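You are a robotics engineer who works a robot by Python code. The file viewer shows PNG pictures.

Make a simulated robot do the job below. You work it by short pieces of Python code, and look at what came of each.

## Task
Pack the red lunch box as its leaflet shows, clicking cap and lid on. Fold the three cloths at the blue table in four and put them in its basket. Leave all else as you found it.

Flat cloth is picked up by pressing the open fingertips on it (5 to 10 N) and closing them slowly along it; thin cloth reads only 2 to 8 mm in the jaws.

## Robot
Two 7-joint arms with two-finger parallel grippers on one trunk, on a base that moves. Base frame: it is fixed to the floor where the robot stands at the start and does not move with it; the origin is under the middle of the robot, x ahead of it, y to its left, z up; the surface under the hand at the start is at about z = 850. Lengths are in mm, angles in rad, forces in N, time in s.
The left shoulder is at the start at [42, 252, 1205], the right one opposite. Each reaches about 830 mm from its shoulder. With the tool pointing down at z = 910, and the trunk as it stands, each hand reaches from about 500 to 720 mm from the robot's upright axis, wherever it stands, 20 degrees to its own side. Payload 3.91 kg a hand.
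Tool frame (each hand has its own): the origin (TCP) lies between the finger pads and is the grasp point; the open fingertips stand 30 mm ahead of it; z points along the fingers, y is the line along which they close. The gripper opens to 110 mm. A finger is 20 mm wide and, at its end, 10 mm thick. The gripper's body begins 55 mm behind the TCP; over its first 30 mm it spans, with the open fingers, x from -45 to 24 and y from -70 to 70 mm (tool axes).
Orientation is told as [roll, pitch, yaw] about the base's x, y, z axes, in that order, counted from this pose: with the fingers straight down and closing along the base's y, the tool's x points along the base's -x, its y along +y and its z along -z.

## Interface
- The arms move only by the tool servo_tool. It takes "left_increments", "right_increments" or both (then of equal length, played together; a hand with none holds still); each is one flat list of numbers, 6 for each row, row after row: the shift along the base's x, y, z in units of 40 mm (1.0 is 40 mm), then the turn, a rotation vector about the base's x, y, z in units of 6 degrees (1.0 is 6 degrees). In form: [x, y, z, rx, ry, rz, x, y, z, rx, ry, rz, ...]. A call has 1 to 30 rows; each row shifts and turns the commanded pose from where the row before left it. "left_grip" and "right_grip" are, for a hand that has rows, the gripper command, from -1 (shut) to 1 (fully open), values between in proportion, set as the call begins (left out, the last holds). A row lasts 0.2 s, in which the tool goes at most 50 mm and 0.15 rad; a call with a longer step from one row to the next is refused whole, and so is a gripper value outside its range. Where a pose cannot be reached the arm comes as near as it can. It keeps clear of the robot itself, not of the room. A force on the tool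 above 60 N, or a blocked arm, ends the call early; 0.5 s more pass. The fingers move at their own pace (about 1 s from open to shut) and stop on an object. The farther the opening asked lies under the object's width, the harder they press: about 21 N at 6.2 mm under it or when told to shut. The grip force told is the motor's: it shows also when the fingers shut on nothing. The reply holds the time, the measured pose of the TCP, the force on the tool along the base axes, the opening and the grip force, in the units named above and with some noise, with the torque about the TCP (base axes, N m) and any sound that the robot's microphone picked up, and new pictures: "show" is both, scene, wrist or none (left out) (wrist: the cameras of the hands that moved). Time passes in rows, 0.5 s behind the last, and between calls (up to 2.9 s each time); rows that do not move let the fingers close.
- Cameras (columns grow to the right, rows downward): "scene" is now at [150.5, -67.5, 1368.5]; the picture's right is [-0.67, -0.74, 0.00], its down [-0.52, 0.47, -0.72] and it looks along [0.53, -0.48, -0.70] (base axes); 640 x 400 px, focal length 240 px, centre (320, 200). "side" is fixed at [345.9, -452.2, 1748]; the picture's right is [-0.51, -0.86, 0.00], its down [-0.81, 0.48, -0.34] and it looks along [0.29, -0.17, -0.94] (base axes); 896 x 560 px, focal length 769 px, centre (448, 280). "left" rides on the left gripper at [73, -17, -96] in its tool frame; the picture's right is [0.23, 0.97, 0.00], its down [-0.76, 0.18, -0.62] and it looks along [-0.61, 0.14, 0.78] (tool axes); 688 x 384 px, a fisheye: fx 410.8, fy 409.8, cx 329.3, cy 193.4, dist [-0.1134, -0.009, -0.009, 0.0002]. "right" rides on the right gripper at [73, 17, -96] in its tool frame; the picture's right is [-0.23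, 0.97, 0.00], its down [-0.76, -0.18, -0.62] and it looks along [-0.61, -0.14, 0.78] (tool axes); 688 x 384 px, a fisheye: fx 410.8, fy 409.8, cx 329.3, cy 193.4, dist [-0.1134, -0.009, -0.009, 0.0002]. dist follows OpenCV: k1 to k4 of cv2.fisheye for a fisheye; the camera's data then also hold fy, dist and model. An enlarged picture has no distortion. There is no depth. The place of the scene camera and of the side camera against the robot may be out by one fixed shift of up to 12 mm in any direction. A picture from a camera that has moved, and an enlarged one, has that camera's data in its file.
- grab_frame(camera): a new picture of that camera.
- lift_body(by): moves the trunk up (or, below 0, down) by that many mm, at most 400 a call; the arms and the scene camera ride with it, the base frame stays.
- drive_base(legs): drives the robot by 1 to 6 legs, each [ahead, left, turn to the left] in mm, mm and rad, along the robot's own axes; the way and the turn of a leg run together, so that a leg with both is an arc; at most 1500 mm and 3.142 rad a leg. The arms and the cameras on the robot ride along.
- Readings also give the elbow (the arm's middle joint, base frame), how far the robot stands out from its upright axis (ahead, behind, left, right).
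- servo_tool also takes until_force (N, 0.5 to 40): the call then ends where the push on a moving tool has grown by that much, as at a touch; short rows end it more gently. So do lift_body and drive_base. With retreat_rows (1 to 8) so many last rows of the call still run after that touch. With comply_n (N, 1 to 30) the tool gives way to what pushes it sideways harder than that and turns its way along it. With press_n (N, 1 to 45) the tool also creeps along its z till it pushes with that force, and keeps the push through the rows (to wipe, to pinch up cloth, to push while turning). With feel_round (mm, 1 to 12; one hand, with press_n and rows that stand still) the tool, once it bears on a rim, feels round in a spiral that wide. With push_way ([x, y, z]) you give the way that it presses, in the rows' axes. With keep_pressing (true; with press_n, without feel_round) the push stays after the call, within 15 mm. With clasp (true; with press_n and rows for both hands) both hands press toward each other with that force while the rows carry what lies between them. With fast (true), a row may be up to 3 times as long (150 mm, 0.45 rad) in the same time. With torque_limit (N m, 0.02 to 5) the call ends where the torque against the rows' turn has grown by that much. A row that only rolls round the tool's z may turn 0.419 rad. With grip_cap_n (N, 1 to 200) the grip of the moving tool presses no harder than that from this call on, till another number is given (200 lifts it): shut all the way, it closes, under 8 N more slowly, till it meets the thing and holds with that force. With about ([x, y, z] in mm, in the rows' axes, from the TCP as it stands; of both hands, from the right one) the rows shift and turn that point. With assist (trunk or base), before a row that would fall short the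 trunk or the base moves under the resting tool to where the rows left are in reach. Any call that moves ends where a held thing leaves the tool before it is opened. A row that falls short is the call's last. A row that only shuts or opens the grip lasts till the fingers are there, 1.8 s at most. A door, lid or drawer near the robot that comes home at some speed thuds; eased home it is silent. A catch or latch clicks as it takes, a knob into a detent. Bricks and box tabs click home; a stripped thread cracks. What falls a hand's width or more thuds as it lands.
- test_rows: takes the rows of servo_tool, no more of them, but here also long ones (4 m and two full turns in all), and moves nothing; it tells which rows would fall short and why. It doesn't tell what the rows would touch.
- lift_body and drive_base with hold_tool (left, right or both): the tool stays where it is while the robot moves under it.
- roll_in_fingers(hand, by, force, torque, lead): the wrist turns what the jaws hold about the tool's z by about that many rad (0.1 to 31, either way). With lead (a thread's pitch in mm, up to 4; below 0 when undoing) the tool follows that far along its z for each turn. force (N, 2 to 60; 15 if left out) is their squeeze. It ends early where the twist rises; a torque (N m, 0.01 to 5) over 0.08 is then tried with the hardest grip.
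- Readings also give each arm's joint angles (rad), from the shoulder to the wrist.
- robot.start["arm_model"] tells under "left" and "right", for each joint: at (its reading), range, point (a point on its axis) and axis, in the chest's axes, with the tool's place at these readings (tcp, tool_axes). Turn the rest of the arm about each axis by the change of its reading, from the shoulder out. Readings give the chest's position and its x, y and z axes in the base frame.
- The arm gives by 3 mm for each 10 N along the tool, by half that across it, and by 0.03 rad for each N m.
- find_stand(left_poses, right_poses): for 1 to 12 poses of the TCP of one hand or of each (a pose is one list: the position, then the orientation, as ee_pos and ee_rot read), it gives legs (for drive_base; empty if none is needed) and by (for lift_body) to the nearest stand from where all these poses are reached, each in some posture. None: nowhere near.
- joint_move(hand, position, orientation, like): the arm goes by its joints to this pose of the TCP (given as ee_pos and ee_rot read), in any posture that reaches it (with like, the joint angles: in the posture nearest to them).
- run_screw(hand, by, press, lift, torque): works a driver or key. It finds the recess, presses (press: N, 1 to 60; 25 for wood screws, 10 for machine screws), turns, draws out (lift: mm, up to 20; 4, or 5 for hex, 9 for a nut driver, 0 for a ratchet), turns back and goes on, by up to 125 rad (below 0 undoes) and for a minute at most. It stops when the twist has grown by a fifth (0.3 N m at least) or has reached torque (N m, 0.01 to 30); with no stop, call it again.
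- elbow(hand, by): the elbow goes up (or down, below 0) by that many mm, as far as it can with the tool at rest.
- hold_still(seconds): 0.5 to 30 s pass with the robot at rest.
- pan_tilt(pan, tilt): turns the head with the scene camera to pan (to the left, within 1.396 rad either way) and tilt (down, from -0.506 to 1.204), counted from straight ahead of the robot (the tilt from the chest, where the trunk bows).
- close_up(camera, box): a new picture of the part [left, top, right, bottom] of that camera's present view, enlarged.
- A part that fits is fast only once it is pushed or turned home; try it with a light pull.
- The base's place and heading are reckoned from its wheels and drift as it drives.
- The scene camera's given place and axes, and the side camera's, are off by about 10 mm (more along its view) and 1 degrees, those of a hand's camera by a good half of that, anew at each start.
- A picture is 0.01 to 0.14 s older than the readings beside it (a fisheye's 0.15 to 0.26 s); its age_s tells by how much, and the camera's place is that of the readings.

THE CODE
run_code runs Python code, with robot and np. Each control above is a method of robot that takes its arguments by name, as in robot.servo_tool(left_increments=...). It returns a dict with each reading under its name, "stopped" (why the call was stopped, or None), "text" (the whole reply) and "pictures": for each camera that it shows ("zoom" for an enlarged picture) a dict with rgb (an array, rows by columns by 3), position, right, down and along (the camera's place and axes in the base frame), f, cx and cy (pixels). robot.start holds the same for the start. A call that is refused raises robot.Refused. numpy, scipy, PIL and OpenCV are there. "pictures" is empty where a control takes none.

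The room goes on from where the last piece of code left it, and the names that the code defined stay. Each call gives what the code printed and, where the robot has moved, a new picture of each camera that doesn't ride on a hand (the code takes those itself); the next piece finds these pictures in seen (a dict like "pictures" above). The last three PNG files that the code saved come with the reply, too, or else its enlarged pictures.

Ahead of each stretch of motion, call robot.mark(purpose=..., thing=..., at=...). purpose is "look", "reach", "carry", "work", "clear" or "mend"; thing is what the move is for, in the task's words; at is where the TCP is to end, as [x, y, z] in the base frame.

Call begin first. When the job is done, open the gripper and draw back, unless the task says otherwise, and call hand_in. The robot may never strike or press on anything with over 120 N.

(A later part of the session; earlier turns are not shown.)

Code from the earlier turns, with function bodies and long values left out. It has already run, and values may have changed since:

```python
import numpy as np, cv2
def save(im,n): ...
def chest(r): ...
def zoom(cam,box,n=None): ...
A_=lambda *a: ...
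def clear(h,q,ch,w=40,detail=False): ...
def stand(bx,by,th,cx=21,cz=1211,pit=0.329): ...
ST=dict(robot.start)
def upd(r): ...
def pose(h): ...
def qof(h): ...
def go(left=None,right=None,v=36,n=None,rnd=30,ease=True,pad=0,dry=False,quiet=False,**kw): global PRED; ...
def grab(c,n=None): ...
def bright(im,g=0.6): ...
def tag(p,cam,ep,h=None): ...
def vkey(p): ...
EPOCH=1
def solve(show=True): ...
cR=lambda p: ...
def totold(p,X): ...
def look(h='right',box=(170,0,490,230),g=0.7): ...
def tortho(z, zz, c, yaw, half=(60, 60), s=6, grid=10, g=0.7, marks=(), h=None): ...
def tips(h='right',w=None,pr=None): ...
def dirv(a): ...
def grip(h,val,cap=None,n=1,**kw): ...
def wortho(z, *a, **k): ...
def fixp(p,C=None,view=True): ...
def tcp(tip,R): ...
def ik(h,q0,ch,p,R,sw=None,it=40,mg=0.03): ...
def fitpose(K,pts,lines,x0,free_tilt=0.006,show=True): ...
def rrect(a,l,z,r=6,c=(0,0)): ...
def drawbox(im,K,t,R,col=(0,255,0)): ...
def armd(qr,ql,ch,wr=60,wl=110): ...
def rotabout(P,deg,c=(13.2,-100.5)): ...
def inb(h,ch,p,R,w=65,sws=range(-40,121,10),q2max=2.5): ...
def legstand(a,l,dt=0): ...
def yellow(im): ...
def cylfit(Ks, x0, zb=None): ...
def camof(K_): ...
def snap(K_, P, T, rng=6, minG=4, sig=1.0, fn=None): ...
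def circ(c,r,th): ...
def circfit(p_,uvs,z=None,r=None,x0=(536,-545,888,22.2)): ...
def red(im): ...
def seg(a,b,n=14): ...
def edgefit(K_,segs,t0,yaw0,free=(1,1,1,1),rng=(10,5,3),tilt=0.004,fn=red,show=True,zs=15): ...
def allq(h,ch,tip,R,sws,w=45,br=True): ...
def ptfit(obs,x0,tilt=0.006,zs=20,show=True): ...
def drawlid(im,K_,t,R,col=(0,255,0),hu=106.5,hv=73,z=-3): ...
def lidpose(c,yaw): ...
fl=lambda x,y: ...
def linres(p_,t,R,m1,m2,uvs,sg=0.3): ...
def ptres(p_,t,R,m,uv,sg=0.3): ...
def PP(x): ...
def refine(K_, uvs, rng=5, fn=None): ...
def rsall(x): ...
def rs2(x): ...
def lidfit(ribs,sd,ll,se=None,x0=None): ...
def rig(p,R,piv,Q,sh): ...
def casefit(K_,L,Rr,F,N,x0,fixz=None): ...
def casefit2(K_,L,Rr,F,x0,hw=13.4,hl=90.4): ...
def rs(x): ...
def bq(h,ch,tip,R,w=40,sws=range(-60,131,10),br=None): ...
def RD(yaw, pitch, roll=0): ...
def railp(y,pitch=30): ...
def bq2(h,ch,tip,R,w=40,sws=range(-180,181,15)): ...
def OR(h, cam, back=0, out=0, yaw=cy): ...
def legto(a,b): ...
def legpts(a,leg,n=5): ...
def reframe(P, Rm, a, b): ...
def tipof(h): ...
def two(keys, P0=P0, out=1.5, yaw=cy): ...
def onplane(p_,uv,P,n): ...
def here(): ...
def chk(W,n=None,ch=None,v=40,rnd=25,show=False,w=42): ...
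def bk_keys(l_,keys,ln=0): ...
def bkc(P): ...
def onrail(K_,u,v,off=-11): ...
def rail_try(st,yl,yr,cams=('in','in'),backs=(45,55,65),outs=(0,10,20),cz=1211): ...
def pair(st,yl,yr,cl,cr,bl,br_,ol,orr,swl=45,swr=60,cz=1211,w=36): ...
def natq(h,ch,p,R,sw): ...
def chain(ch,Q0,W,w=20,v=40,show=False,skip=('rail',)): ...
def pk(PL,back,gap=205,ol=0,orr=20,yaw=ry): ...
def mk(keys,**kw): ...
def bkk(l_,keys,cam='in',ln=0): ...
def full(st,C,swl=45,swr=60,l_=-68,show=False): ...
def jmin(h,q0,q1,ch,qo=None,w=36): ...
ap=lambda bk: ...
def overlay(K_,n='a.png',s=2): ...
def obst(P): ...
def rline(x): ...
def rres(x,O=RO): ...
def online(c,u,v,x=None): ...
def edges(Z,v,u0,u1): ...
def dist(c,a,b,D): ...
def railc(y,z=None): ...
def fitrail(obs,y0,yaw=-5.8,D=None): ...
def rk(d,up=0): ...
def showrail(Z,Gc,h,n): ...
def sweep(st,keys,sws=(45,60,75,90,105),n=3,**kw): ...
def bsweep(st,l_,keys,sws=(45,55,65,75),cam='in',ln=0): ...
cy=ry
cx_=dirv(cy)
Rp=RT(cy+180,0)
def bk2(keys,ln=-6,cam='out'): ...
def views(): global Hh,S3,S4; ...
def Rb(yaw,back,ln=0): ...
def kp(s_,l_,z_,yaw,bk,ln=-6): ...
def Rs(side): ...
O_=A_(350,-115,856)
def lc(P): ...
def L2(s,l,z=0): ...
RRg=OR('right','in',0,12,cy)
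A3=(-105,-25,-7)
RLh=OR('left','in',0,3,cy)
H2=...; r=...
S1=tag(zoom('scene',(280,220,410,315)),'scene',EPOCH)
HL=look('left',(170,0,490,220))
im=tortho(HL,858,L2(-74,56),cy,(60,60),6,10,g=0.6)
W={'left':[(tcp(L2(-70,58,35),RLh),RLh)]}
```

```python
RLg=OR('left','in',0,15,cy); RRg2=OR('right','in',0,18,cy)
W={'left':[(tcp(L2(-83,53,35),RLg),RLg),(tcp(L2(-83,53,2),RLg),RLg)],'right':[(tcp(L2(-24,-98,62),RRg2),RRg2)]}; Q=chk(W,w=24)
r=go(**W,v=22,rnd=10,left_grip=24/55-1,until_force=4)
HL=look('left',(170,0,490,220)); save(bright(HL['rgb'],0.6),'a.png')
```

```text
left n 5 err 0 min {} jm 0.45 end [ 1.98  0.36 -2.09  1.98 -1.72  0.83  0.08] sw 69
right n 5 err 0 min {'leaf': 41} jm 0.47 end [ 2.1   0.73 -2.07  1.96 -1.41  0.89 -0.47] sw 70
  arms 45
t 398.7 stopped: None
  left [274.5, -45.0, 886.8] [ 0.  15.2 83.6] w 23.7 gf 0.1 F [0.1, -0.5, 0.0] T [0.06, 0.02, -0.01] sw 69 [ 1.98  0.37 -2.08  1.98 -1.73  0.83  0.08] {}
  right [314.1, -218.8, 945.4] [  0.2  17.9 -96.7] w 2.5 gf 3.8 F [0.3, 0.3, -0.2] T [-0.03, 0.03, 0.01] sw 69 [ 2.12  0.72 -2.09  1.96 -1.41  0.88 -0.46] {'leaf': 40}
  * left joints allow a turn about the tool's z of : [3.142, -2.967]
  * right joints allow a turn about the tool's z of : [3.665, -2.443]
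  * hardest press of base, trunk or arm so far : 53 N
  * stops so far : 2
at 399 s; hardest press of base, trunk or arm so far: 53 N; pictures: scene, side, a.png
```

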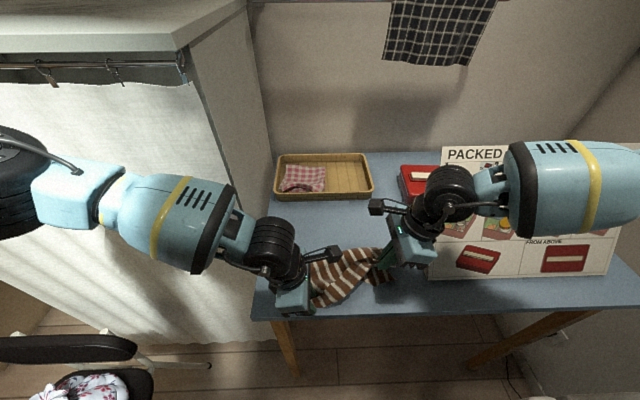

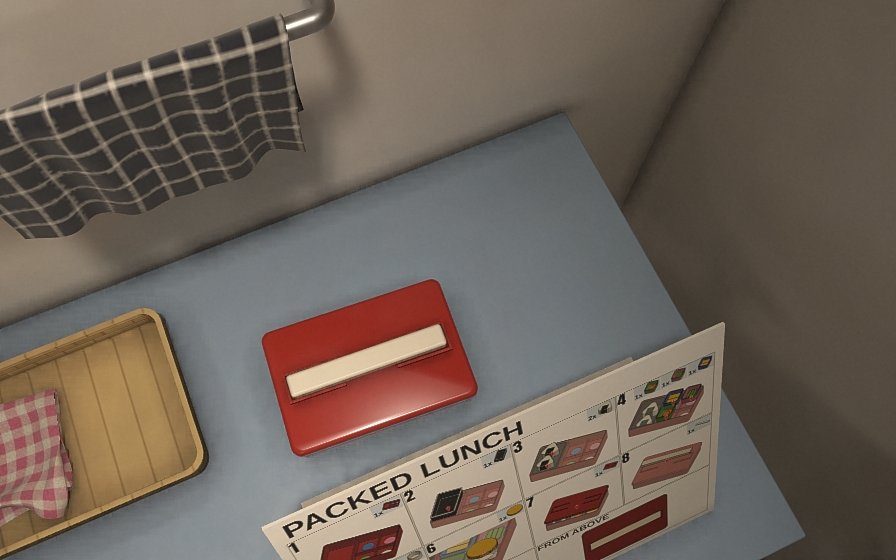

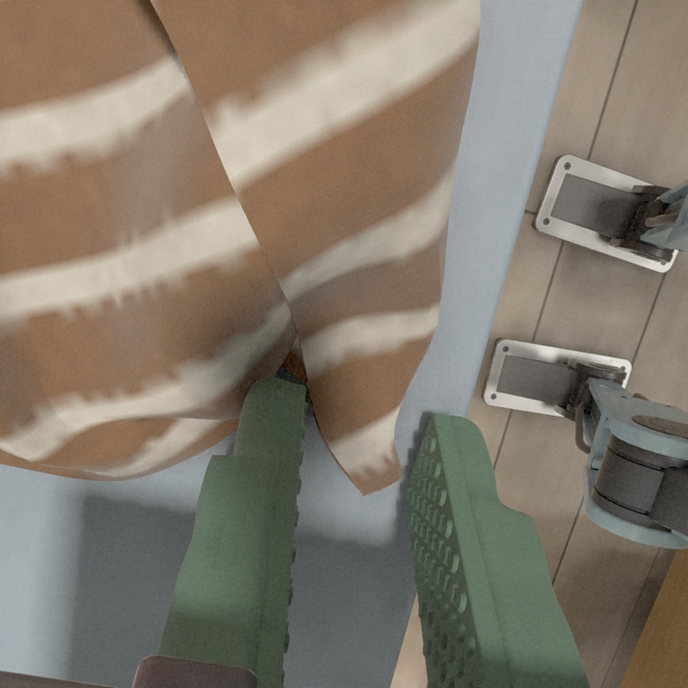

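```python
r=go(left=[(tcp(L2(-83,48,2),RLg),RLg)],n=1,left_grip=-1,pad=3)
r=grip('right',-1,cap=200)
assert ST['left_width']>1.0
ry=cy
W=mk([((305,-25,960),3,dict(gap=180,ol=12,orr=18)),((315,-12,1135),10,dict(gap=196,ol=6,orr=16))],yaw=cy); Q=chk(W,w=3,v=28)
robot.mark(purpose='mend',thing='brown cloth',at=[float(x) for x in W['right'][-1][0].round()])
r=go(**W,v=28,pad=3)
S1=tag(zoom('scene',(215,140,435,310)),'scene',EPOCH); save(bright(S1['rgb'],0.6),'c.png')
save(bright(grab('left')['rgb'],0.7),'a.png'); save(bright(grab('right')['rgb'],0.7),'b.png')
```

```text
t 399.6 stopped: None
  left [273.6, -50.4, 887.4] [ 0.  15.2 83.6] w 1.8 gf 21.4 F [0.3, 0.0, -0.2] T [-0.01, 0.04, -0.01] sw 70 [ 1.97  0.35 -2.08  1.97 -1.73  0.84  0.09] {}
  * left_mean force : [0.18, -0.06, -0.23]
  * right_mean force : [0.3, 0.26, -0.28]
  * left joints allow a turn about the tool's z of : [3.142, -2.967]
  * hardest press of base, trunk or arm so far : 53 N
  * stops so far : 2
t 399.9 stopped: None
  right [314.1, -218.8, 945.5] [  0.2  17.9 -96.7] w 2.5 gf 3.9 F [0.3, 0.2, -0.3] T [-0.02, 0.03, 0.01] sw 69 [ 2.12  0.72 -2.09  1.96 -1.41  0.88 -0.46] {'leaf': 40}
  * left_mean force : [0.29, 0.06, -0.25]
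  * right_mean force : [0.3, 0.25, -0.28]
  * right joints allow a turn about the tool's z of : [3.665, -2.443]
  * hardest press of base, trunk or arm so far : 53 N
  * stops so far : 2
left n 12 err 0 min {'cab': 59} jm 0.45 end [ 2.51  0.49 -1.79  1.99 -1.21  1.31 -0.14] sw 67
right n 12 err 0 min {'leaf': 47} jm 0.35 end [ 2.56  0.81 -1.88  2.11 -1.16  1.19 -0.38] sw 74
  arms 38
t 403.0 stopped: None
  left [309.7, -9.1, 1165.9] [-9.9  6.1 82.5] w 1.8 gf 21.0 F [-0.6, -3.7, -0.1] T [-0.07, 0.0, -0.03] sw 67 [ 2.51  0.49 -1.8   1.98 -1.2   1.31 -0.14] {'cab': 74}
  right [287.1, -214.1, 1165.6] [ 10.3  16.  -93.4] w 2.5 gf 3.5 F [0.4, 3.5, -0.4] T [0.05, -0.02, -0.01] sw 75 [ 2.54  0.81 -1.87  2.1  -1.16  1.19 -0.38] {}
  * left_mean force : [-0.56, -3.72, -0.02]
  * right_mean force : [0.52, 3.59, -0.26]
  * left joints allow a turn about the tool's z of : [2.967, -3.316]
  * right joints allow a turn about the tool's z of : [3.665, -2.618]
  * hardest press of base, trunk or arm so far : 53 N
  * stops so far : 2
at 404 s; hardest press of base, trunk or arm so far: 53 N; pictures: scene, side, c.png, a.png, b.png
```

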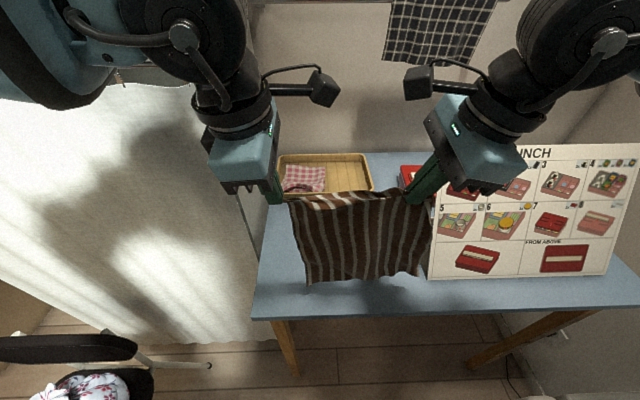

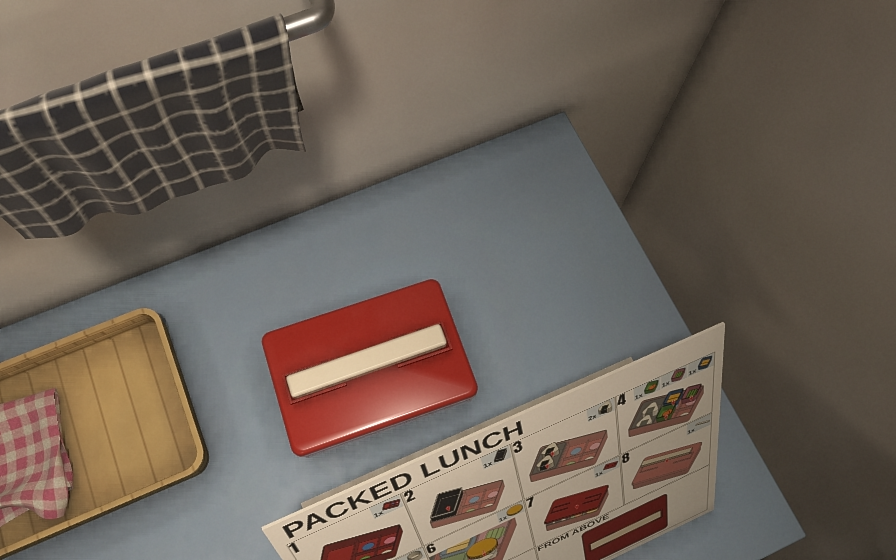

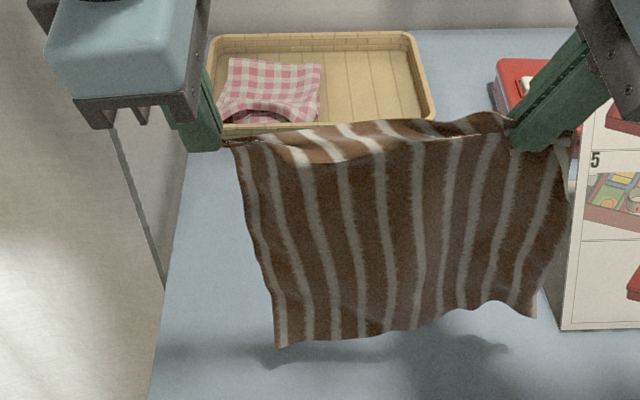

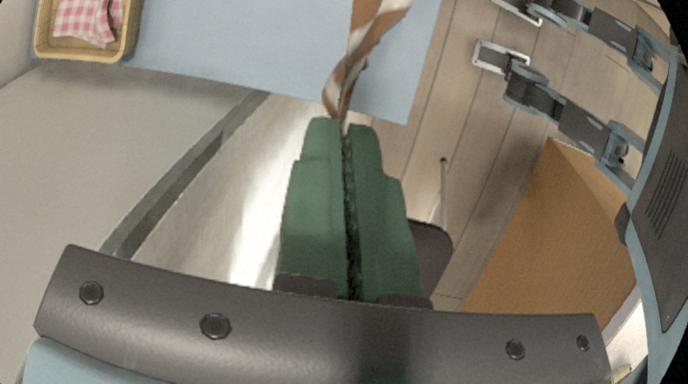

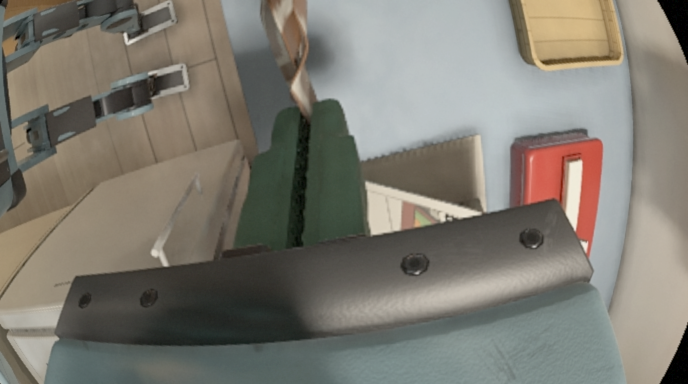

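```python
tl_,tr_=tipof('left'),tipof('right'); print(tl_,tr_,lc(tl_),lc(tr_))
for n,uv in[('BL',(276,348)),('Bmid',(400,333)),('B3',(490,300)),('BR',(537,318)),('TL',(230,150)),('TRc',(572,135)),('Rside',(570,210))]:
    print(n,[lc(onplane(camof(S1),uv,tl_+o*cx_,cx_)) for o in(-12,0,12)])
S2=tag(zoom('scene',(380,170,452,230)),'scene',EPOCH); save(bright(S2['rgb'],0.55),'a.png')
S3=tag(zoom('scene',(265,170,385,245)),'scene',EPOCH); save(bright(S3['rgb'],0.55),'b.png')
```

```text
[ 314.41224805  -12.87348926 1136.51368521] [ 292.94242455 -206.30367868 1137.22600752] [-47.  97. 281.] [-46. -97. 281.]
BL [array([-59.,  68.,  22.]), array([-47.,  69.,  -4.]), array([-35.,  71., -30.])]
Bmid [array([-59., -46.,  48.]), array([-47., -51.,  24.]), array([-35., -55.,  -1.])]
B3 [array([ -59., -116.,  106.]), array([ -47., -124.,   84.]), array([ -35., -132.,   62.])]
BR [array([ -59., -165.,   73.]), array([ -47., -176.,   49.]), array([ -35., -186.,   26.])]
TL [array([-59.,  86., 292.]), array([-47.,  88., 279.]), array([-35.,  90., 267.])]
TRc [array([ -59., -120.,  301.]), array([ -47., -128.,  289.]), array([ -35., -136.,  277.])]
Rside [array([ -59., -143.,  228.]), array([ -47., -152.,  212.]), array([ -35., -161.,  197.])]
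at 404 s; hardest press of base, trunk or arm so far: 53 N; pictures: a.png, b.png
```

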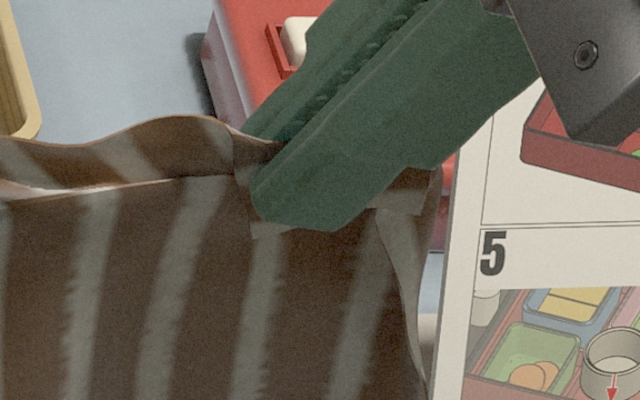

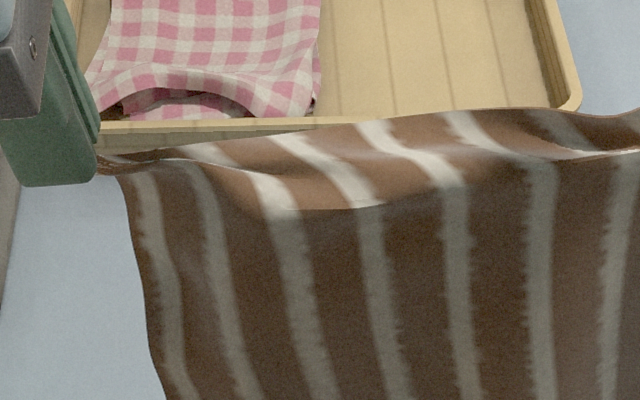

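```python
def k2(keys,s0=-57,lL=100,lR=-89,ol=5,orr=16):
    W={'left':[],'right':[]}
    for (sl,zl),(sr,zr),bk in keys:
        Rl=OR('left','in',bk,ol,cy); Rr=OR('right','in',bk,orr,cy)
        W['left'].append((tcp(L2(s0+sl,lL,zl),Rl),Rl)); W['right'].append((tcp(L2(s0+sr,lR,zr),Rr),Rr))
    return W
W0=k2([((-8,290),(-8,270),10)]); Q=chk(W0,w=3)
chain(chest(ST),{h:Q[h][-1] for h in Q},k2([((-8,258),(-8,238),10),((18,238),(18,218),12),((128,125),(128,105),20),((80,85),(90,72),18),((8,25),(26,22),18),((2,8),(22,8),18)]),w=20)
r=go(**W0,v=16,pad=3)
S1=tag(zoom('scene',(215,140,435,310)),'scene',EPOCH); save(bright(S1['rgb'],0.6),'c.png')
```

```text
left n 1 err 0 min {} jm 0.42 end [ 2.55  0.49 -1.78  2.02 -1.17  1.33 -0.11] sw 66
right n 1 err 0 min {} jm 0.34 end [ 2.55  0.81 -1.88  2.18 -1.19  1.16 -0.3 ] sw 73
  arms 29
   left err 0 {'cab': 30, 'self': 78, 'table': 78} jm 0.37 [ 2.06  0.34 -2.19  2.12 -2.13  1.02  0.41] sw 64
   right err 0 {'leaf': 45, 'table': 69} jm 0.31 [ 2.01  0.71 -2.19  2.16 -2.21  0.79  0.1 ] sw 68
   arms 29
t 405.3 stopped: None
  left [292.4, -4.6, 1173.8] [-10.3   4.5  82.4] w 1.8 gf 20.5 F [0.1, -1.8, -0.4] T [0.02, 0.06, -0.02] sw 66 [ 2.54  0.49 -1.78  2.03 -1.18  1.34 -0.11] {}
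  right [269.4, -203.9, 1153.7] [ 10.2  15.8 -93.6] w 2.5 gf 3.2 F [0.5, 1.5, 0.1] T [0.0, 0.03, 0.0] sw 74 [ 2.54  0.81 -1.87  2.18 -1.19  1.16 -0.3 ] {}
  * left_mean force : [0.02, -1.82, -0.57]
  * right_mean force : [0.52, 1.72, 0.12]
  * left joints allow a turn about the tool's z of : [2.967, -3.316]
  * right joints allow a turn about the tool's z of : [3.491, -2.793]
  * hardest press of base, trunk or arm so far : 53 N
  * stops so far : 2
at 405 s; hardest press of base, trunk or arm so far: 53 N; pictures: scene, side, c.png
```

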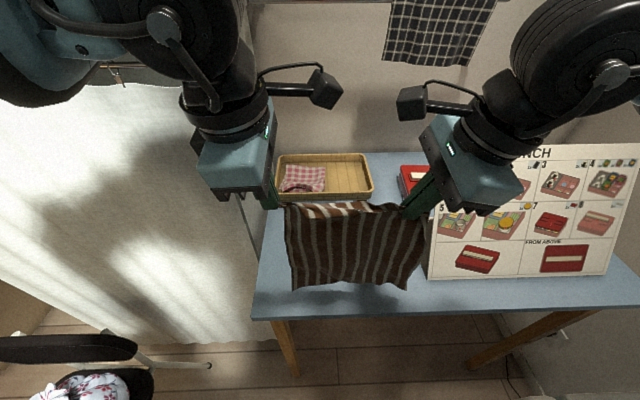

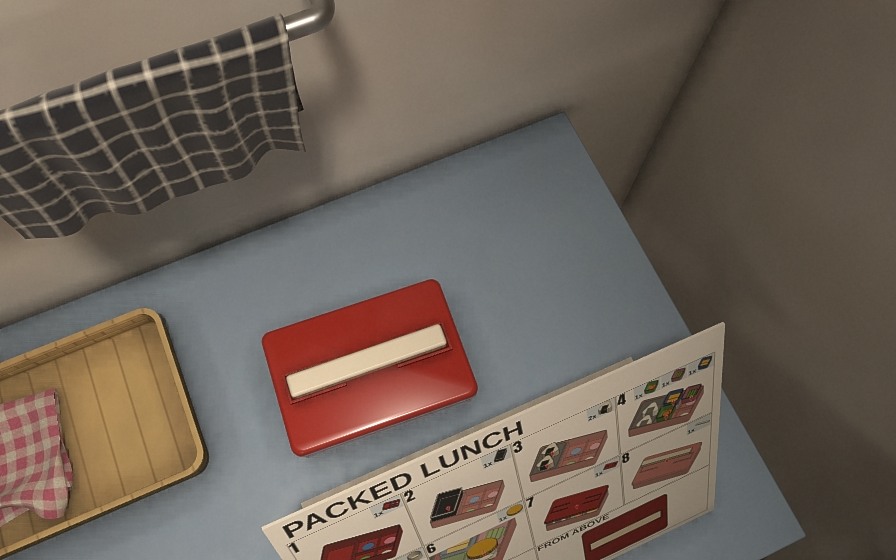

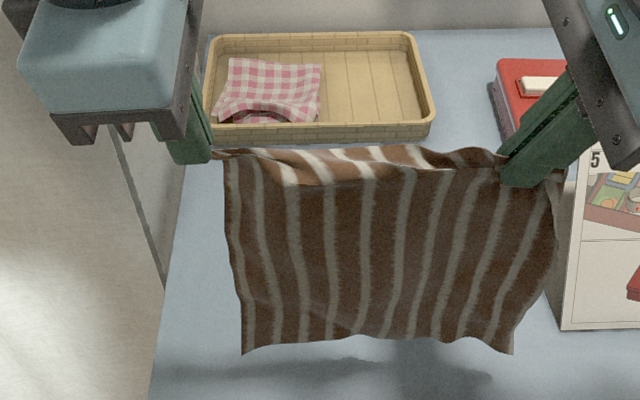

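```python
W=k2([((-8,256),(-8,236),10),((22,238),(22,218),12),((128,130),(128,110),20)],lR=-88,ol=6,orr=18); Q=chk(W,w=3,v=24,rnd=12)
robot.mark(purpose='work',thing='brown cloth',at=[float(x) for x in W['right'][-1][0].round()])
r=go(**W,v=24,rnd=12,pad=1)
S1=tag(zoom('scene',(235,190,415,320)),'scene',EPOCH); save(bright(S1['rgb'],0.6),'a.png')
im=tortho(S1,856,O_,cy,(110,170),3,20,g=0.6); save(im,'b.png')
KR=look('right',(0,0,400,280)); im=tortho(KR,856,L2(0,-100),cy,(100,100),3,20,g=0.6)
KL=look('left',(300,0,688,300)); im2=tortho(KL,856,L2(0,100),cy,(100,100),3,20,g=0.6); save(np.hstack([im2,im]),'c.png')
```

```text
left n 11 err 0 min {'cab': 27} jm 0.44 end [ 2.23  0.4  -2.03  1.8  -1.68  1.02 -0.14] sw 65
right n 11 err 0 min {'leaf': 42} jm 0.30 end [ 2.18  0.68 -2.06  1.88 -1.67  0.78 -0.38] sw 69
  arms 31
t 408.2 stopped: None
  left [422.2, -18.7, 1014.4] [-19.9   5.9  81.4] w 1.8 gf 21.1 F [-0.3, -1.2, 0.0] T [0.01, 0.01, -0.01] sw 64 [ 2.24  0.4  -2.04  1.79 -1.67  1.01 -0.15] {'cab': 30}
  right [399.6, -218.9, 991.7] [ 21.3  16.6 -90.1] w 2.5 gf 3.9 F [0.1, 1.4, 0.2] T [-0.05, 0.01, -0.03] sw 69 [ 2.18  0.67 -2.07  1.88 -1.69  0.78 -0.37] {'leaf': 41}
  * left joints allow a turn about the tool's z of : [2.793, -3.142]
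  * right joints allow a turn about the tool's z of : [3.316, -2.618]
  * hardest press of base, trunk or arm so far : 53 N
  * stops so far : 2
at 408 s; hardest press of base, trunk or arm so far: 53 N; pictures: scene, side, a.png, b.png, c.png
```

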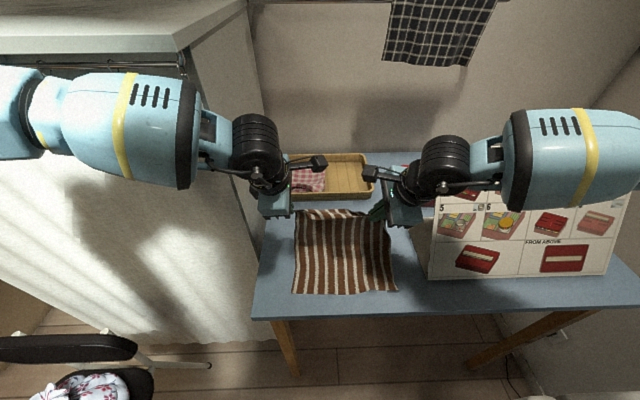

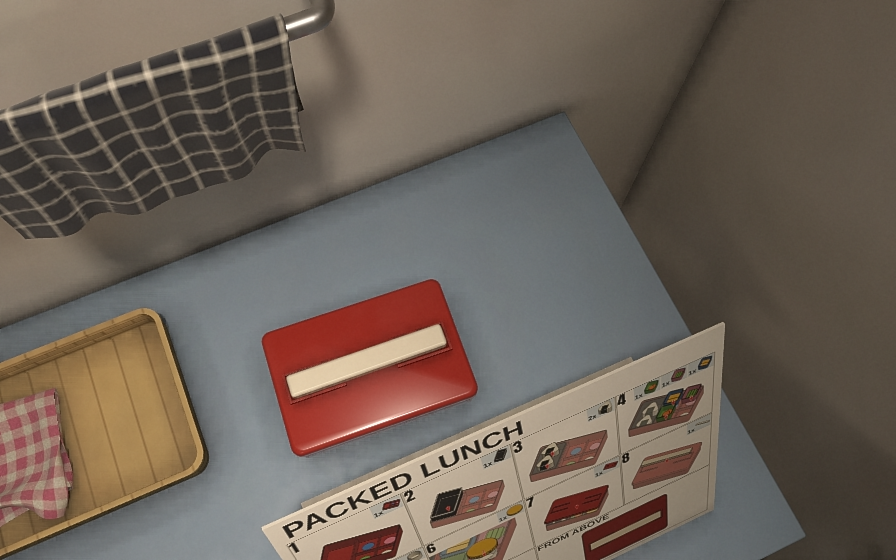

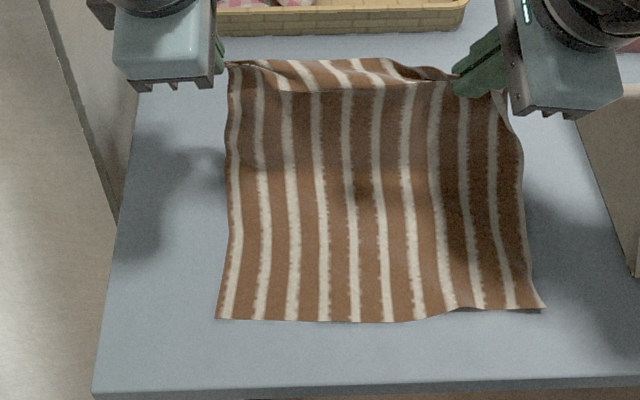

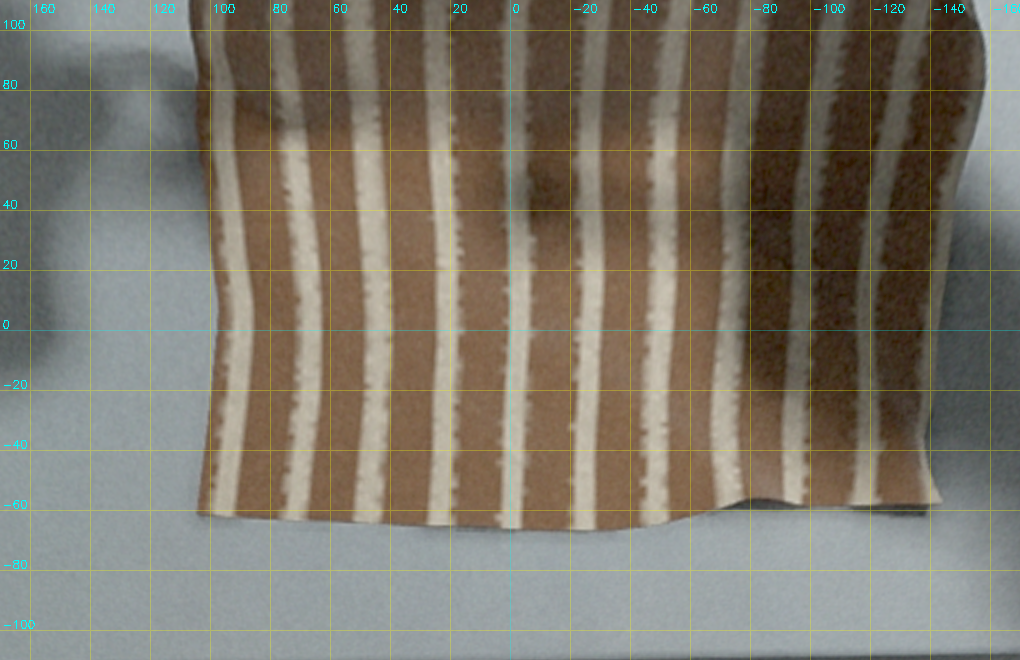

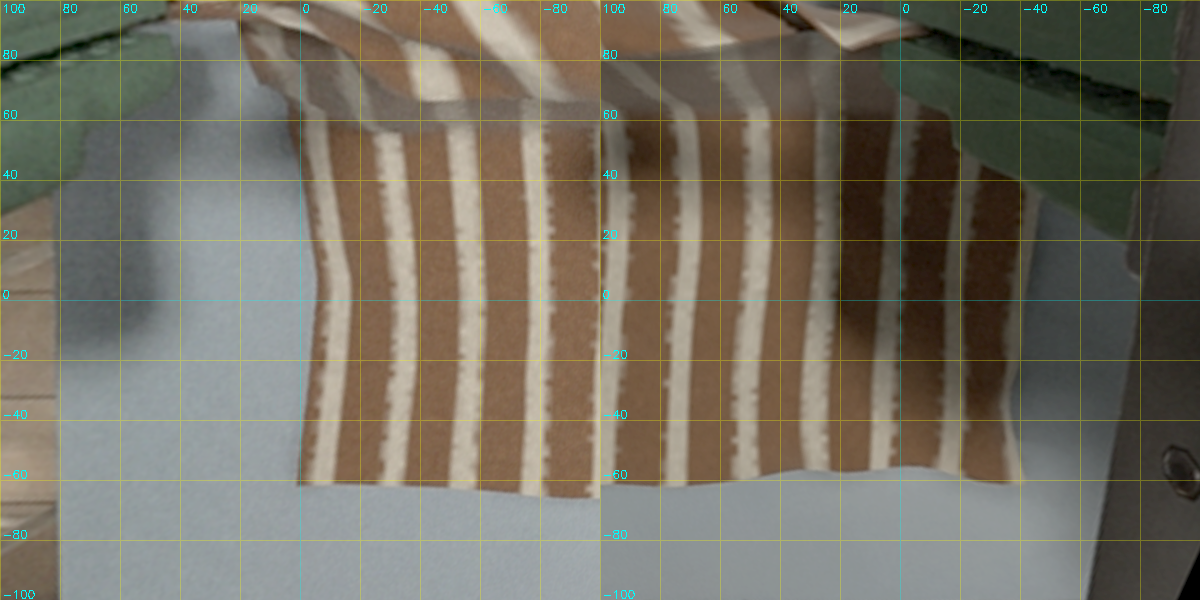

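```python
W=k2([((86,86),(96,73),18),((12,28),(30,25),18),((3,9),(20,10),18)],s0=-61,lL=99,lR=-89,ol=6,orr=18); Q=chk(W,w=3,v=22,rnd=15)
r=go(**W,v=22,rnd=15,pad=1)
S1=tag(zoom('scene',(235,190,415,320)),'scene',EPOCH); save(bright(S1['rgb'],0.6),'a.png')
KR=look('right',(100,0,560,280)); save(bright(KR['rgb'],0.6),'b.png')
KL=look('left',(120,0,560,280)); save(bright(KL['rgb'],0.6),'c.png')
```

```text
left n 10 err 0 min {'cab': 35, 'table': 79} jm 0.38 end [ 2.05  0.36 -2.18  2.13 -2.15  1.03  0.41] sw 65
right n 10 err 0 min {'leaf': 42, 'table': 69} jm 0.33 end [ 1.98  0.75 -2.16  2.18 -2.22  0.78  0.08] sw 70
  arms 36
t 410.8 stopped: None
  left [294.2, -5.9, 893.5] [-18.3   5.8  81.6] w 1.8 gf 20.9 F [0.1, -0.8, 0.2] T [0.02, 0.04, 0.0] sw 65 [ 2.05  0.36 -2.17  2.14 -2.15  1.03  0.41] {'table': 80}
  right [289.2, -207.2, 893.8] [ 18.9  17.2 -90.9] w 2.5 gf 3.8 F [0.2, 1.0, 0.3] T [-0.07, 0.03, -0.03] sw 70 [ 1.98  0.75 -2.15  2.18 -2.22  0.78  0.07] {'leaf': 62, 'table': 70}
  * left joints allow a turn about the tool's z of : [3.84, -3.665]
  * right joints allow a turn about the tool's z of : [4.189, -3.491]
  * hardest press of base, trunk or arm so far : 53 N
  * stops so far : 2
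at 411 s; hardest press of base, trunk or arm so far: 53 N; pictures: scene, side, a.png, b.png, c.png
```

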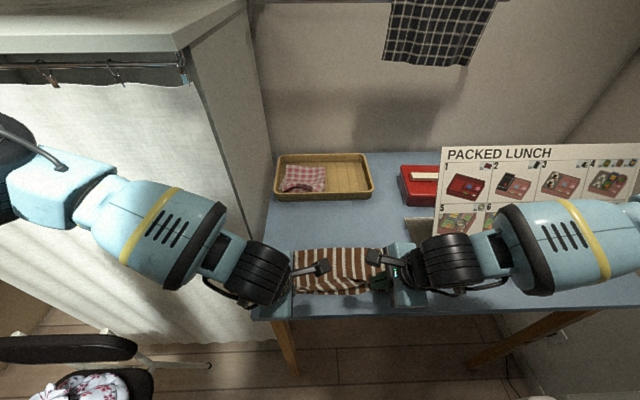

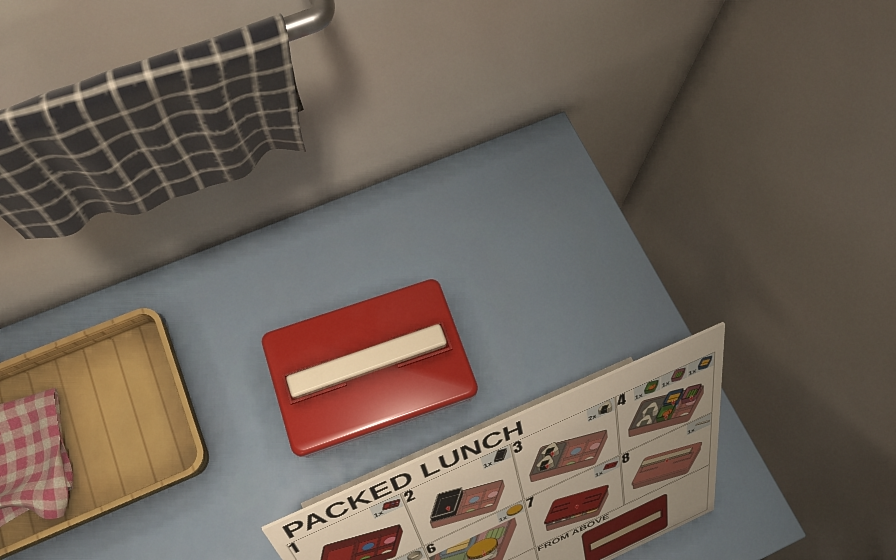

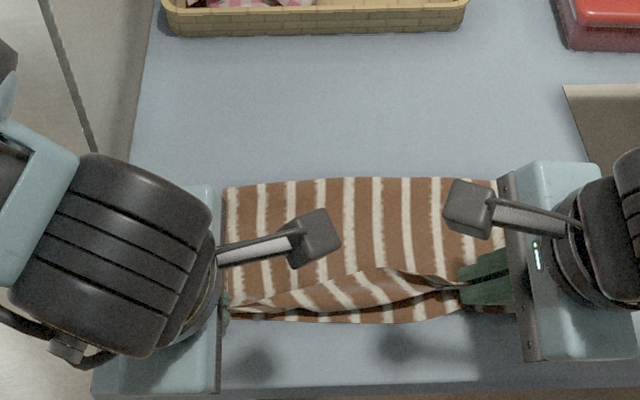

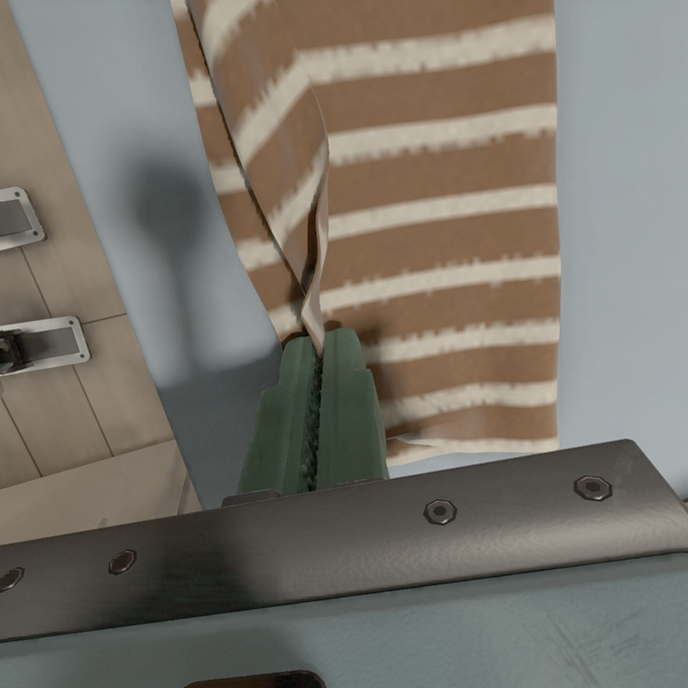

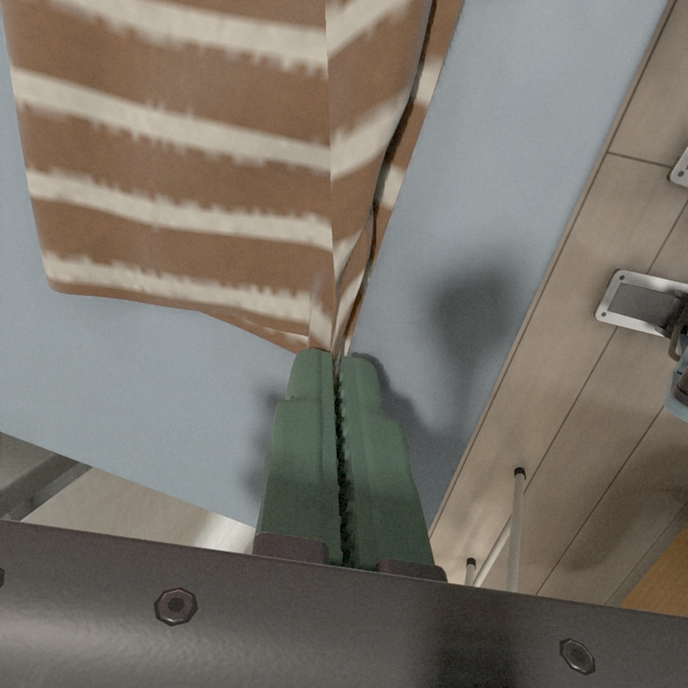

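```python
W=k2([((2,5),(17,6),18)],s0=-61,lL=99,lR=-89,ol=6,orr=18)
r=go(**W,n=1,pad=2,left_grip=22/55-1,right_grip=36/55-1)
pL,RL_=pose('left'); pR,RR_=pose('right'); Rk=OR('left','in',5,0,cy)
W={'left':[(pL+A_(-5,0,35),RL_),(pL+A_(-20,70,100),Rk),(tcp((255,150,1000),Rk),Rk)],
   'right':[(pR+A_(-5,0,35),RR_),(pR+A_(10,10,65),OR('right','in',10,10,cy-25)),(tcp(L2(0,-20,70),Rp),Rp)]}
Q=chk(W,w=36,v=38)
robot.mark(purpose='reach',thing='brown cloth',at=[348,-135,886])
r=go(**W,v=38,pad=1)
S1=tag(zoom('scene',(270,225,420,320)),'scene',EPOCH); save(bright(S1['rgb'],0.6),'a.png')
Z=tag(grab('right'),'right',EPOCH); save(bright(Z['rgb'],0.6),'b.png')
im=tortho(S1,857,O_,cy,(90,170),3,20,g=0.6); save(im,'c.png')
```

```text
t 411.5 stopped: None
  left [293.7, -6.4, 888.5] [-18.2   5.3  81.6] w 21.9 gf 0.1 F [0.2, 0.0, -0.2] T [0.0, 0.02, -0.01] sw 65 [ 2.03  0.35 -2.18  2.13 -2.16  1.04  0.41] {'table': 75}
  right [288.8, -207.3, 891.5] [ 19.2  17.2 -90.8] w 34.3 gf 0.0 F [3.9, -0.7, 6.4] T [-0.09, -0.03, -0.02] sw 70 [ 1.97  0.76 -2.15  2.18 -2.24  0.79  0.08] {'leaf': 61, 'table': 67}
  * left_mean force : [0.41, -0.35, -0.18]
  * right_mean force : [3.31, -0.58, 5.56]
  * left joints allow a turn about the tool's z of : [3.84, -3.665]
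  * right joints allow a turn about the tool's z of : [4.189, -3.491]
  * hardest press of base, trunk or arm so far : 53 N
  * stops so far : 2
left n 16 err 0 min {} jm 0.07 end [ 2.48  0.91 -2.15  2.44 -1.51  1.23 -0.13] sw 70
right n 16 err 0 min {'leaf': 68, 'self': 77} jm 0.27 end [ 2.02  0.34 -1.89  1.7  -1.5   1.28  1.33] sw 74
  arms 38
t 415.3 stopped: None
  left [253.1, 150.9, 1030.4] [-5.   0.1 83.6] w 21.9 gf 0.0 F [0.1, -0.3, -0.4] T [0.04, 0.02, -0.01] sw 69 [ 2.49  0.91 -2.16  2.44 -1.51  1.23 -0.13] {}
  right [345.5, -133.5, 953.1] [ -0.4   0.  173.7] w 35.6 gf 0.0 F [0.1, -0.1, -0.2] T [0.0, 0.02, 0.0] sw 74 [ 2.01  0.34 -1.9   1.71 -1.5   1.26  1.33] {'self': 77}
  * left joints allow a turn about the tool's z of : [2.793, -3.142]
  * right joints allow a turn about the tool's z of : [1.92, -4.189]
  * hardest press of base, trunk or arm so far : 53 N
  * stops so far : 2
at 415 s; hardest press of base, trunk or arm so far: 53 N; pictures: scene, side, a.png, b.png, c.png
```

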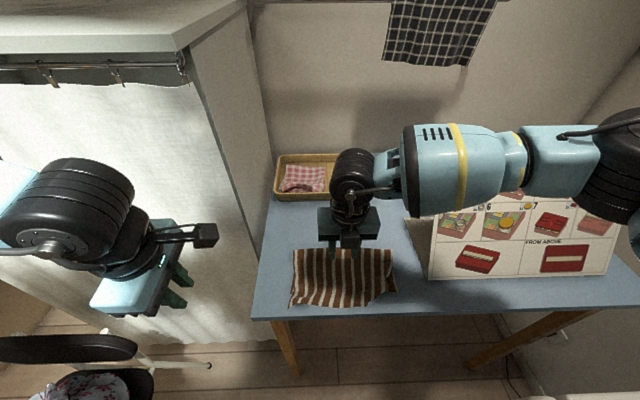

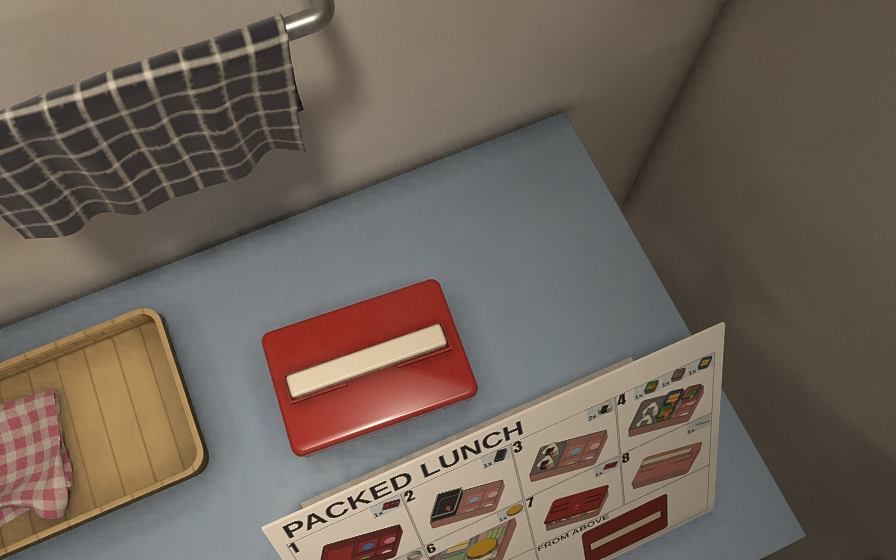

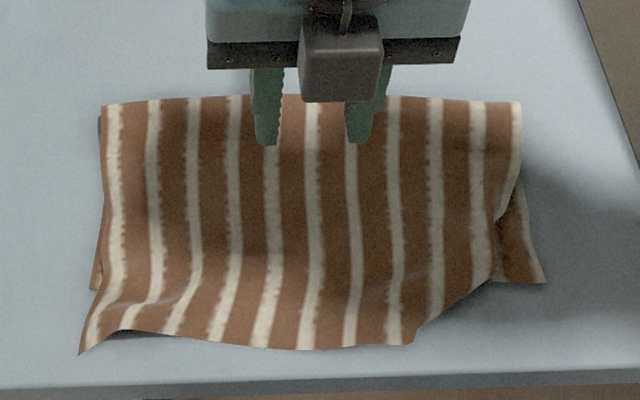

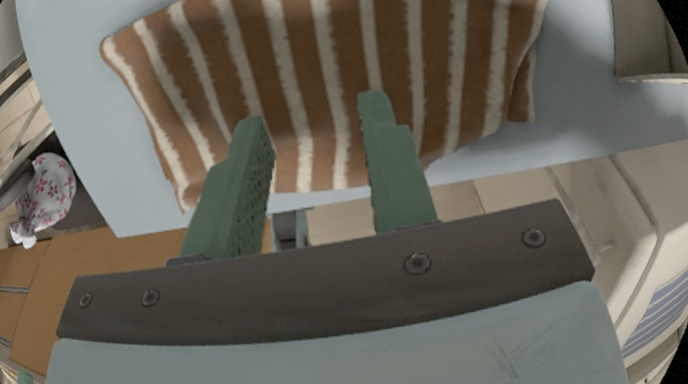

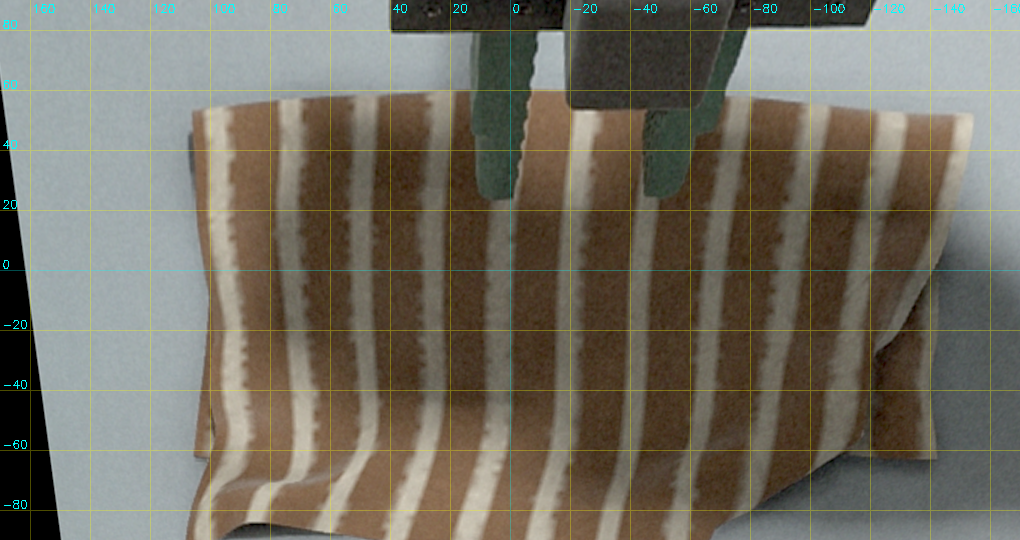

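```python
for ol,orr in((8,4),(10,6),(12,3)):
    RLg=OR('left','in',0,ol,cy); RRg=OR('right','in',0,orr,cy)
    W={'left':[(tcp(L2(20,110,70),RLg),RLg),(tcp(L2(42,88,35),RLg),RLg),(tcp(L2(42,88,2),RLg),RLg)],'right':[(tcp(L2(30,-100,60),RRg),RRg),(tcp(L2(42,-128,35),RRg),RRg),(tcp(L2(42,-128,2),RRg),RRg)]}
    print(ol,orr); Q=chk(W,w=36)
```

```text
8 4
left n 16 err 0 min {'cab': 9, 'self': 74} jm 0.10 end [ 1.97  0.3  -2.07  1.51 -1.4   0.97 -0.42] sw 66
right n 16 err 0 min {'self': 78, 'leaf': 25} jm 0.64 end [ 1.88  0.58 -1.93  1.62 -1.57  1.14 -0.55] sw 75
  arms 13
10 6
left n 16 err 0 min {'cab': 10, 'self': 77} jm 0.10 end [ 1.96  0.32 -2.06  1.52 -1.4   0.94 -0.44] sw 67
right n 16 err 0 min {'self': 78, 'leaf': 22} jm 0.65 end [ 1.87  0.6  -1.92  1.62 -1.56  1.12 -0.57] sw 76
  arms 22
12 3
left n 16 err 0 min {'cab': 11, 'self': 79} jm 0.10 end [ 1.95  0.34 -2.06  1.53 -1.39  0.92 -0.46] sw 68
right n 16 err 0 min {'self': 78, 'leaf': 27} jm 0.63 end [ 1.88  0.57 -1.93  1.62 -1.57  1.16 -0.54] sw 75
  arms 20
at 415 s; hardest press of base, trunk or arm so far: 53 N; pictures: none, as the robot has not moved
```

```python
ch=chest(ST); res=[]
Lc=[];Rc=[]
for o in(-4,0,4,8):
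  for b in(0,8):
    for y in(-20,-10,0,10,20):
        R=OR('left','in',b,o,cy+y); qs=[natq('left',ch,tcp(L2(42,86,2),R),R,sw) for sw in(60,70)]
        Lc.append((o,b,y,min(clear('left',q,ch,36) for q in qs),qs[1]))
for o in(0,4,8):
  for b in(0,8):
    for y in(-20,-10,0,10,20):
        R=OR('right','in',b,o,cy+y); qs=[natq('right',ch,tcp(L2(42,-126,2),R),R,sw) for sw in(70,80)]
        Rc.append((o,b,y,min(clear('right',q,ch,36) for q in qs),qs[0]))
for a in Lc:
    for b in Rc:
        if min(a[3],b[3])<22: continue
        d=armd(b[4],a[4],ch,36,36); res.append((int(min(a[3],b[3],d)),a[:3],int(a[3]),b[:3],int(b[3]),int(d)))
res.sort(key=lambda t:(-t[0],abs(t[1][2])+abs(t[3][2])))
for r_ in res[:12]: print(r_)
print(max(a[3] for a in Lc),max(a[3] for a in Rc))
```

```text
(32, (-4, 8, -20), 32, (0, 0, -20), 32, 43)
(32, (8, 8, 20), 32, (0, 0, -20), 32, 36)
(30, (8, 8, 10), 30, (0, 0, -20), 32, 38)
(30, (8, 8, 20), 32, (0, 8, 10), 33, 30)
(29, (-4, 8, -20), 32, (0, 0, -10), 35, 29)
(28, (8, 8, 10), 30, (4, 8, 0), 28, 29)
(28, (8, 8, 10), 30, (4, 0, -10), 28, 35)
(28, (8, 8, 10), 30, (4, 8, -10), 28, 29)
(28, (8, 8, 20), 32, (4, 8, 0), 28, 33)
(28, (-4, 8, -20), 32, (4, 0, -10), 28, 34)
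(28, (-4, 8, -10), 34, (0, 0, -20), 32, 28)
(28, (8, 8, 10), 30, (0, 8, 20), 28, 33)
35.462229524315745 35.97192371677486
at 415 s; hardest press of base, trunk or arm so far: 53 N; pictures: none, as the robot has not moved
```

```python
RLg=OR('left','in',8,8,cy+10); RRg=OR('right','in',0,0,cy-16)
W={'left':[(tcp(L2(-15,130,100),OR('left','in',12,6,cy+6)),OR('left','in',12,6,cy+6)),(tcp(L2(38,86,40),RLg),RLg)],'right':[(tcp(L2(25,-105,65),OR('right','in',0,0,cy-40)),OR('right','in',0,0,cy-40)),(tcp(L2(40,-125,40),RRg),RRg)]}
Q=chk(W,w=32,v=36)
robot.mark(purpose='mend',thing='brown cloth',at=[375,-244,888])
```

```text
left n 13 err 0 min {'cab': 34, 'self': 76} jm 0.09 end [ 2.07  0.33 -2.08  1.71 -1.61  0.96 -0.01] sw 65
right n 13 err 0 min {'self': 78, 'leaf': 26} jm 0.64 end [ 1.96  0.56 -1.93  1.65 -1.54  1.24 -0.22] sw 75
  arms 33
at 415 s; hardest press of base, trunk or arm so far: 53 N; pictures: none, as the robot has not moved
```

```python
W['right'][0]=(tcp(L2(20,-85,65),OR('right','in',0,0,cy-32)),OR('right','in',0,0,cy-32))
Q=chk(W,w=32,v=36)
r=go(**W,v=36,pad=1,left_grip=32/55-1,right_grip=32/55-1)
HR=look('right',(150,0,490,230)); im=tortho(HR,860,L2(40,-125),cy,(50,50),6,10,g=0.6,marks=tips('right'))
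HL=look('left',(170,0,510,230)); im2=tortho(HL,860,L2(38,86),cy,(50,50),6,10,g=0.6,marks=tips('left')); save(np.hstack([im2,im]),'a.png')
save(bright(HL['rgb'],0.6),'b.png'); save(bright(HR['rgb'],0.6),'c.png')
```

```text
left n 13 err 0 min {'cab': 34, 'self': 76} jm 0.09 end [ 2.07  0.33 -2.08  1.71 -1.61  0.96 -0.01] sw 65
right n 13 err 0 min {'self': 78, 'leaf': 27} jm 0.64 end [ 1.96  0.56 -1.93  1.65 -1.54  1.25 -0.22] sw 75
  arms 33
t 418.4 stopped: None
  left [392.6, -30.0, 926.0] [-7.9  7.7 92.3] w 31.7 gf 0.1 F [0.3, -0.5, 0.0] T [0.06, 0.04, 0.0] sw 66 [ 2.07  0.33 -2.06  1.71 -1.61  0.98 -0.01] {'cab': 34, 'self': 76}
  right [375.1, -244.1, 926.2] [-2.000e-01 -1.000e-01 -1.124e+02] w 31.5 gf 0.0 F [0.0, 0.2, 0.0] T [-0.03, 0.0, 0.0] sw 75 [ 1.96  0.56 -1.92  1.66 -1.54  1.25 -0.22] {'leaf': 27}
  * left joints allow a turn about the tool's z of : [2.967, -2.967]
  * right joints allow a turn about the tool's z of : [3.142, -2.793]
  * hardest press of base, trunk or arm so far : 53 N
  * stops so far : 2
at 418 s; hardest press of base, trunk or arm so far: 53 N; pictures: scene, side, a.png, b.png, c.png
```

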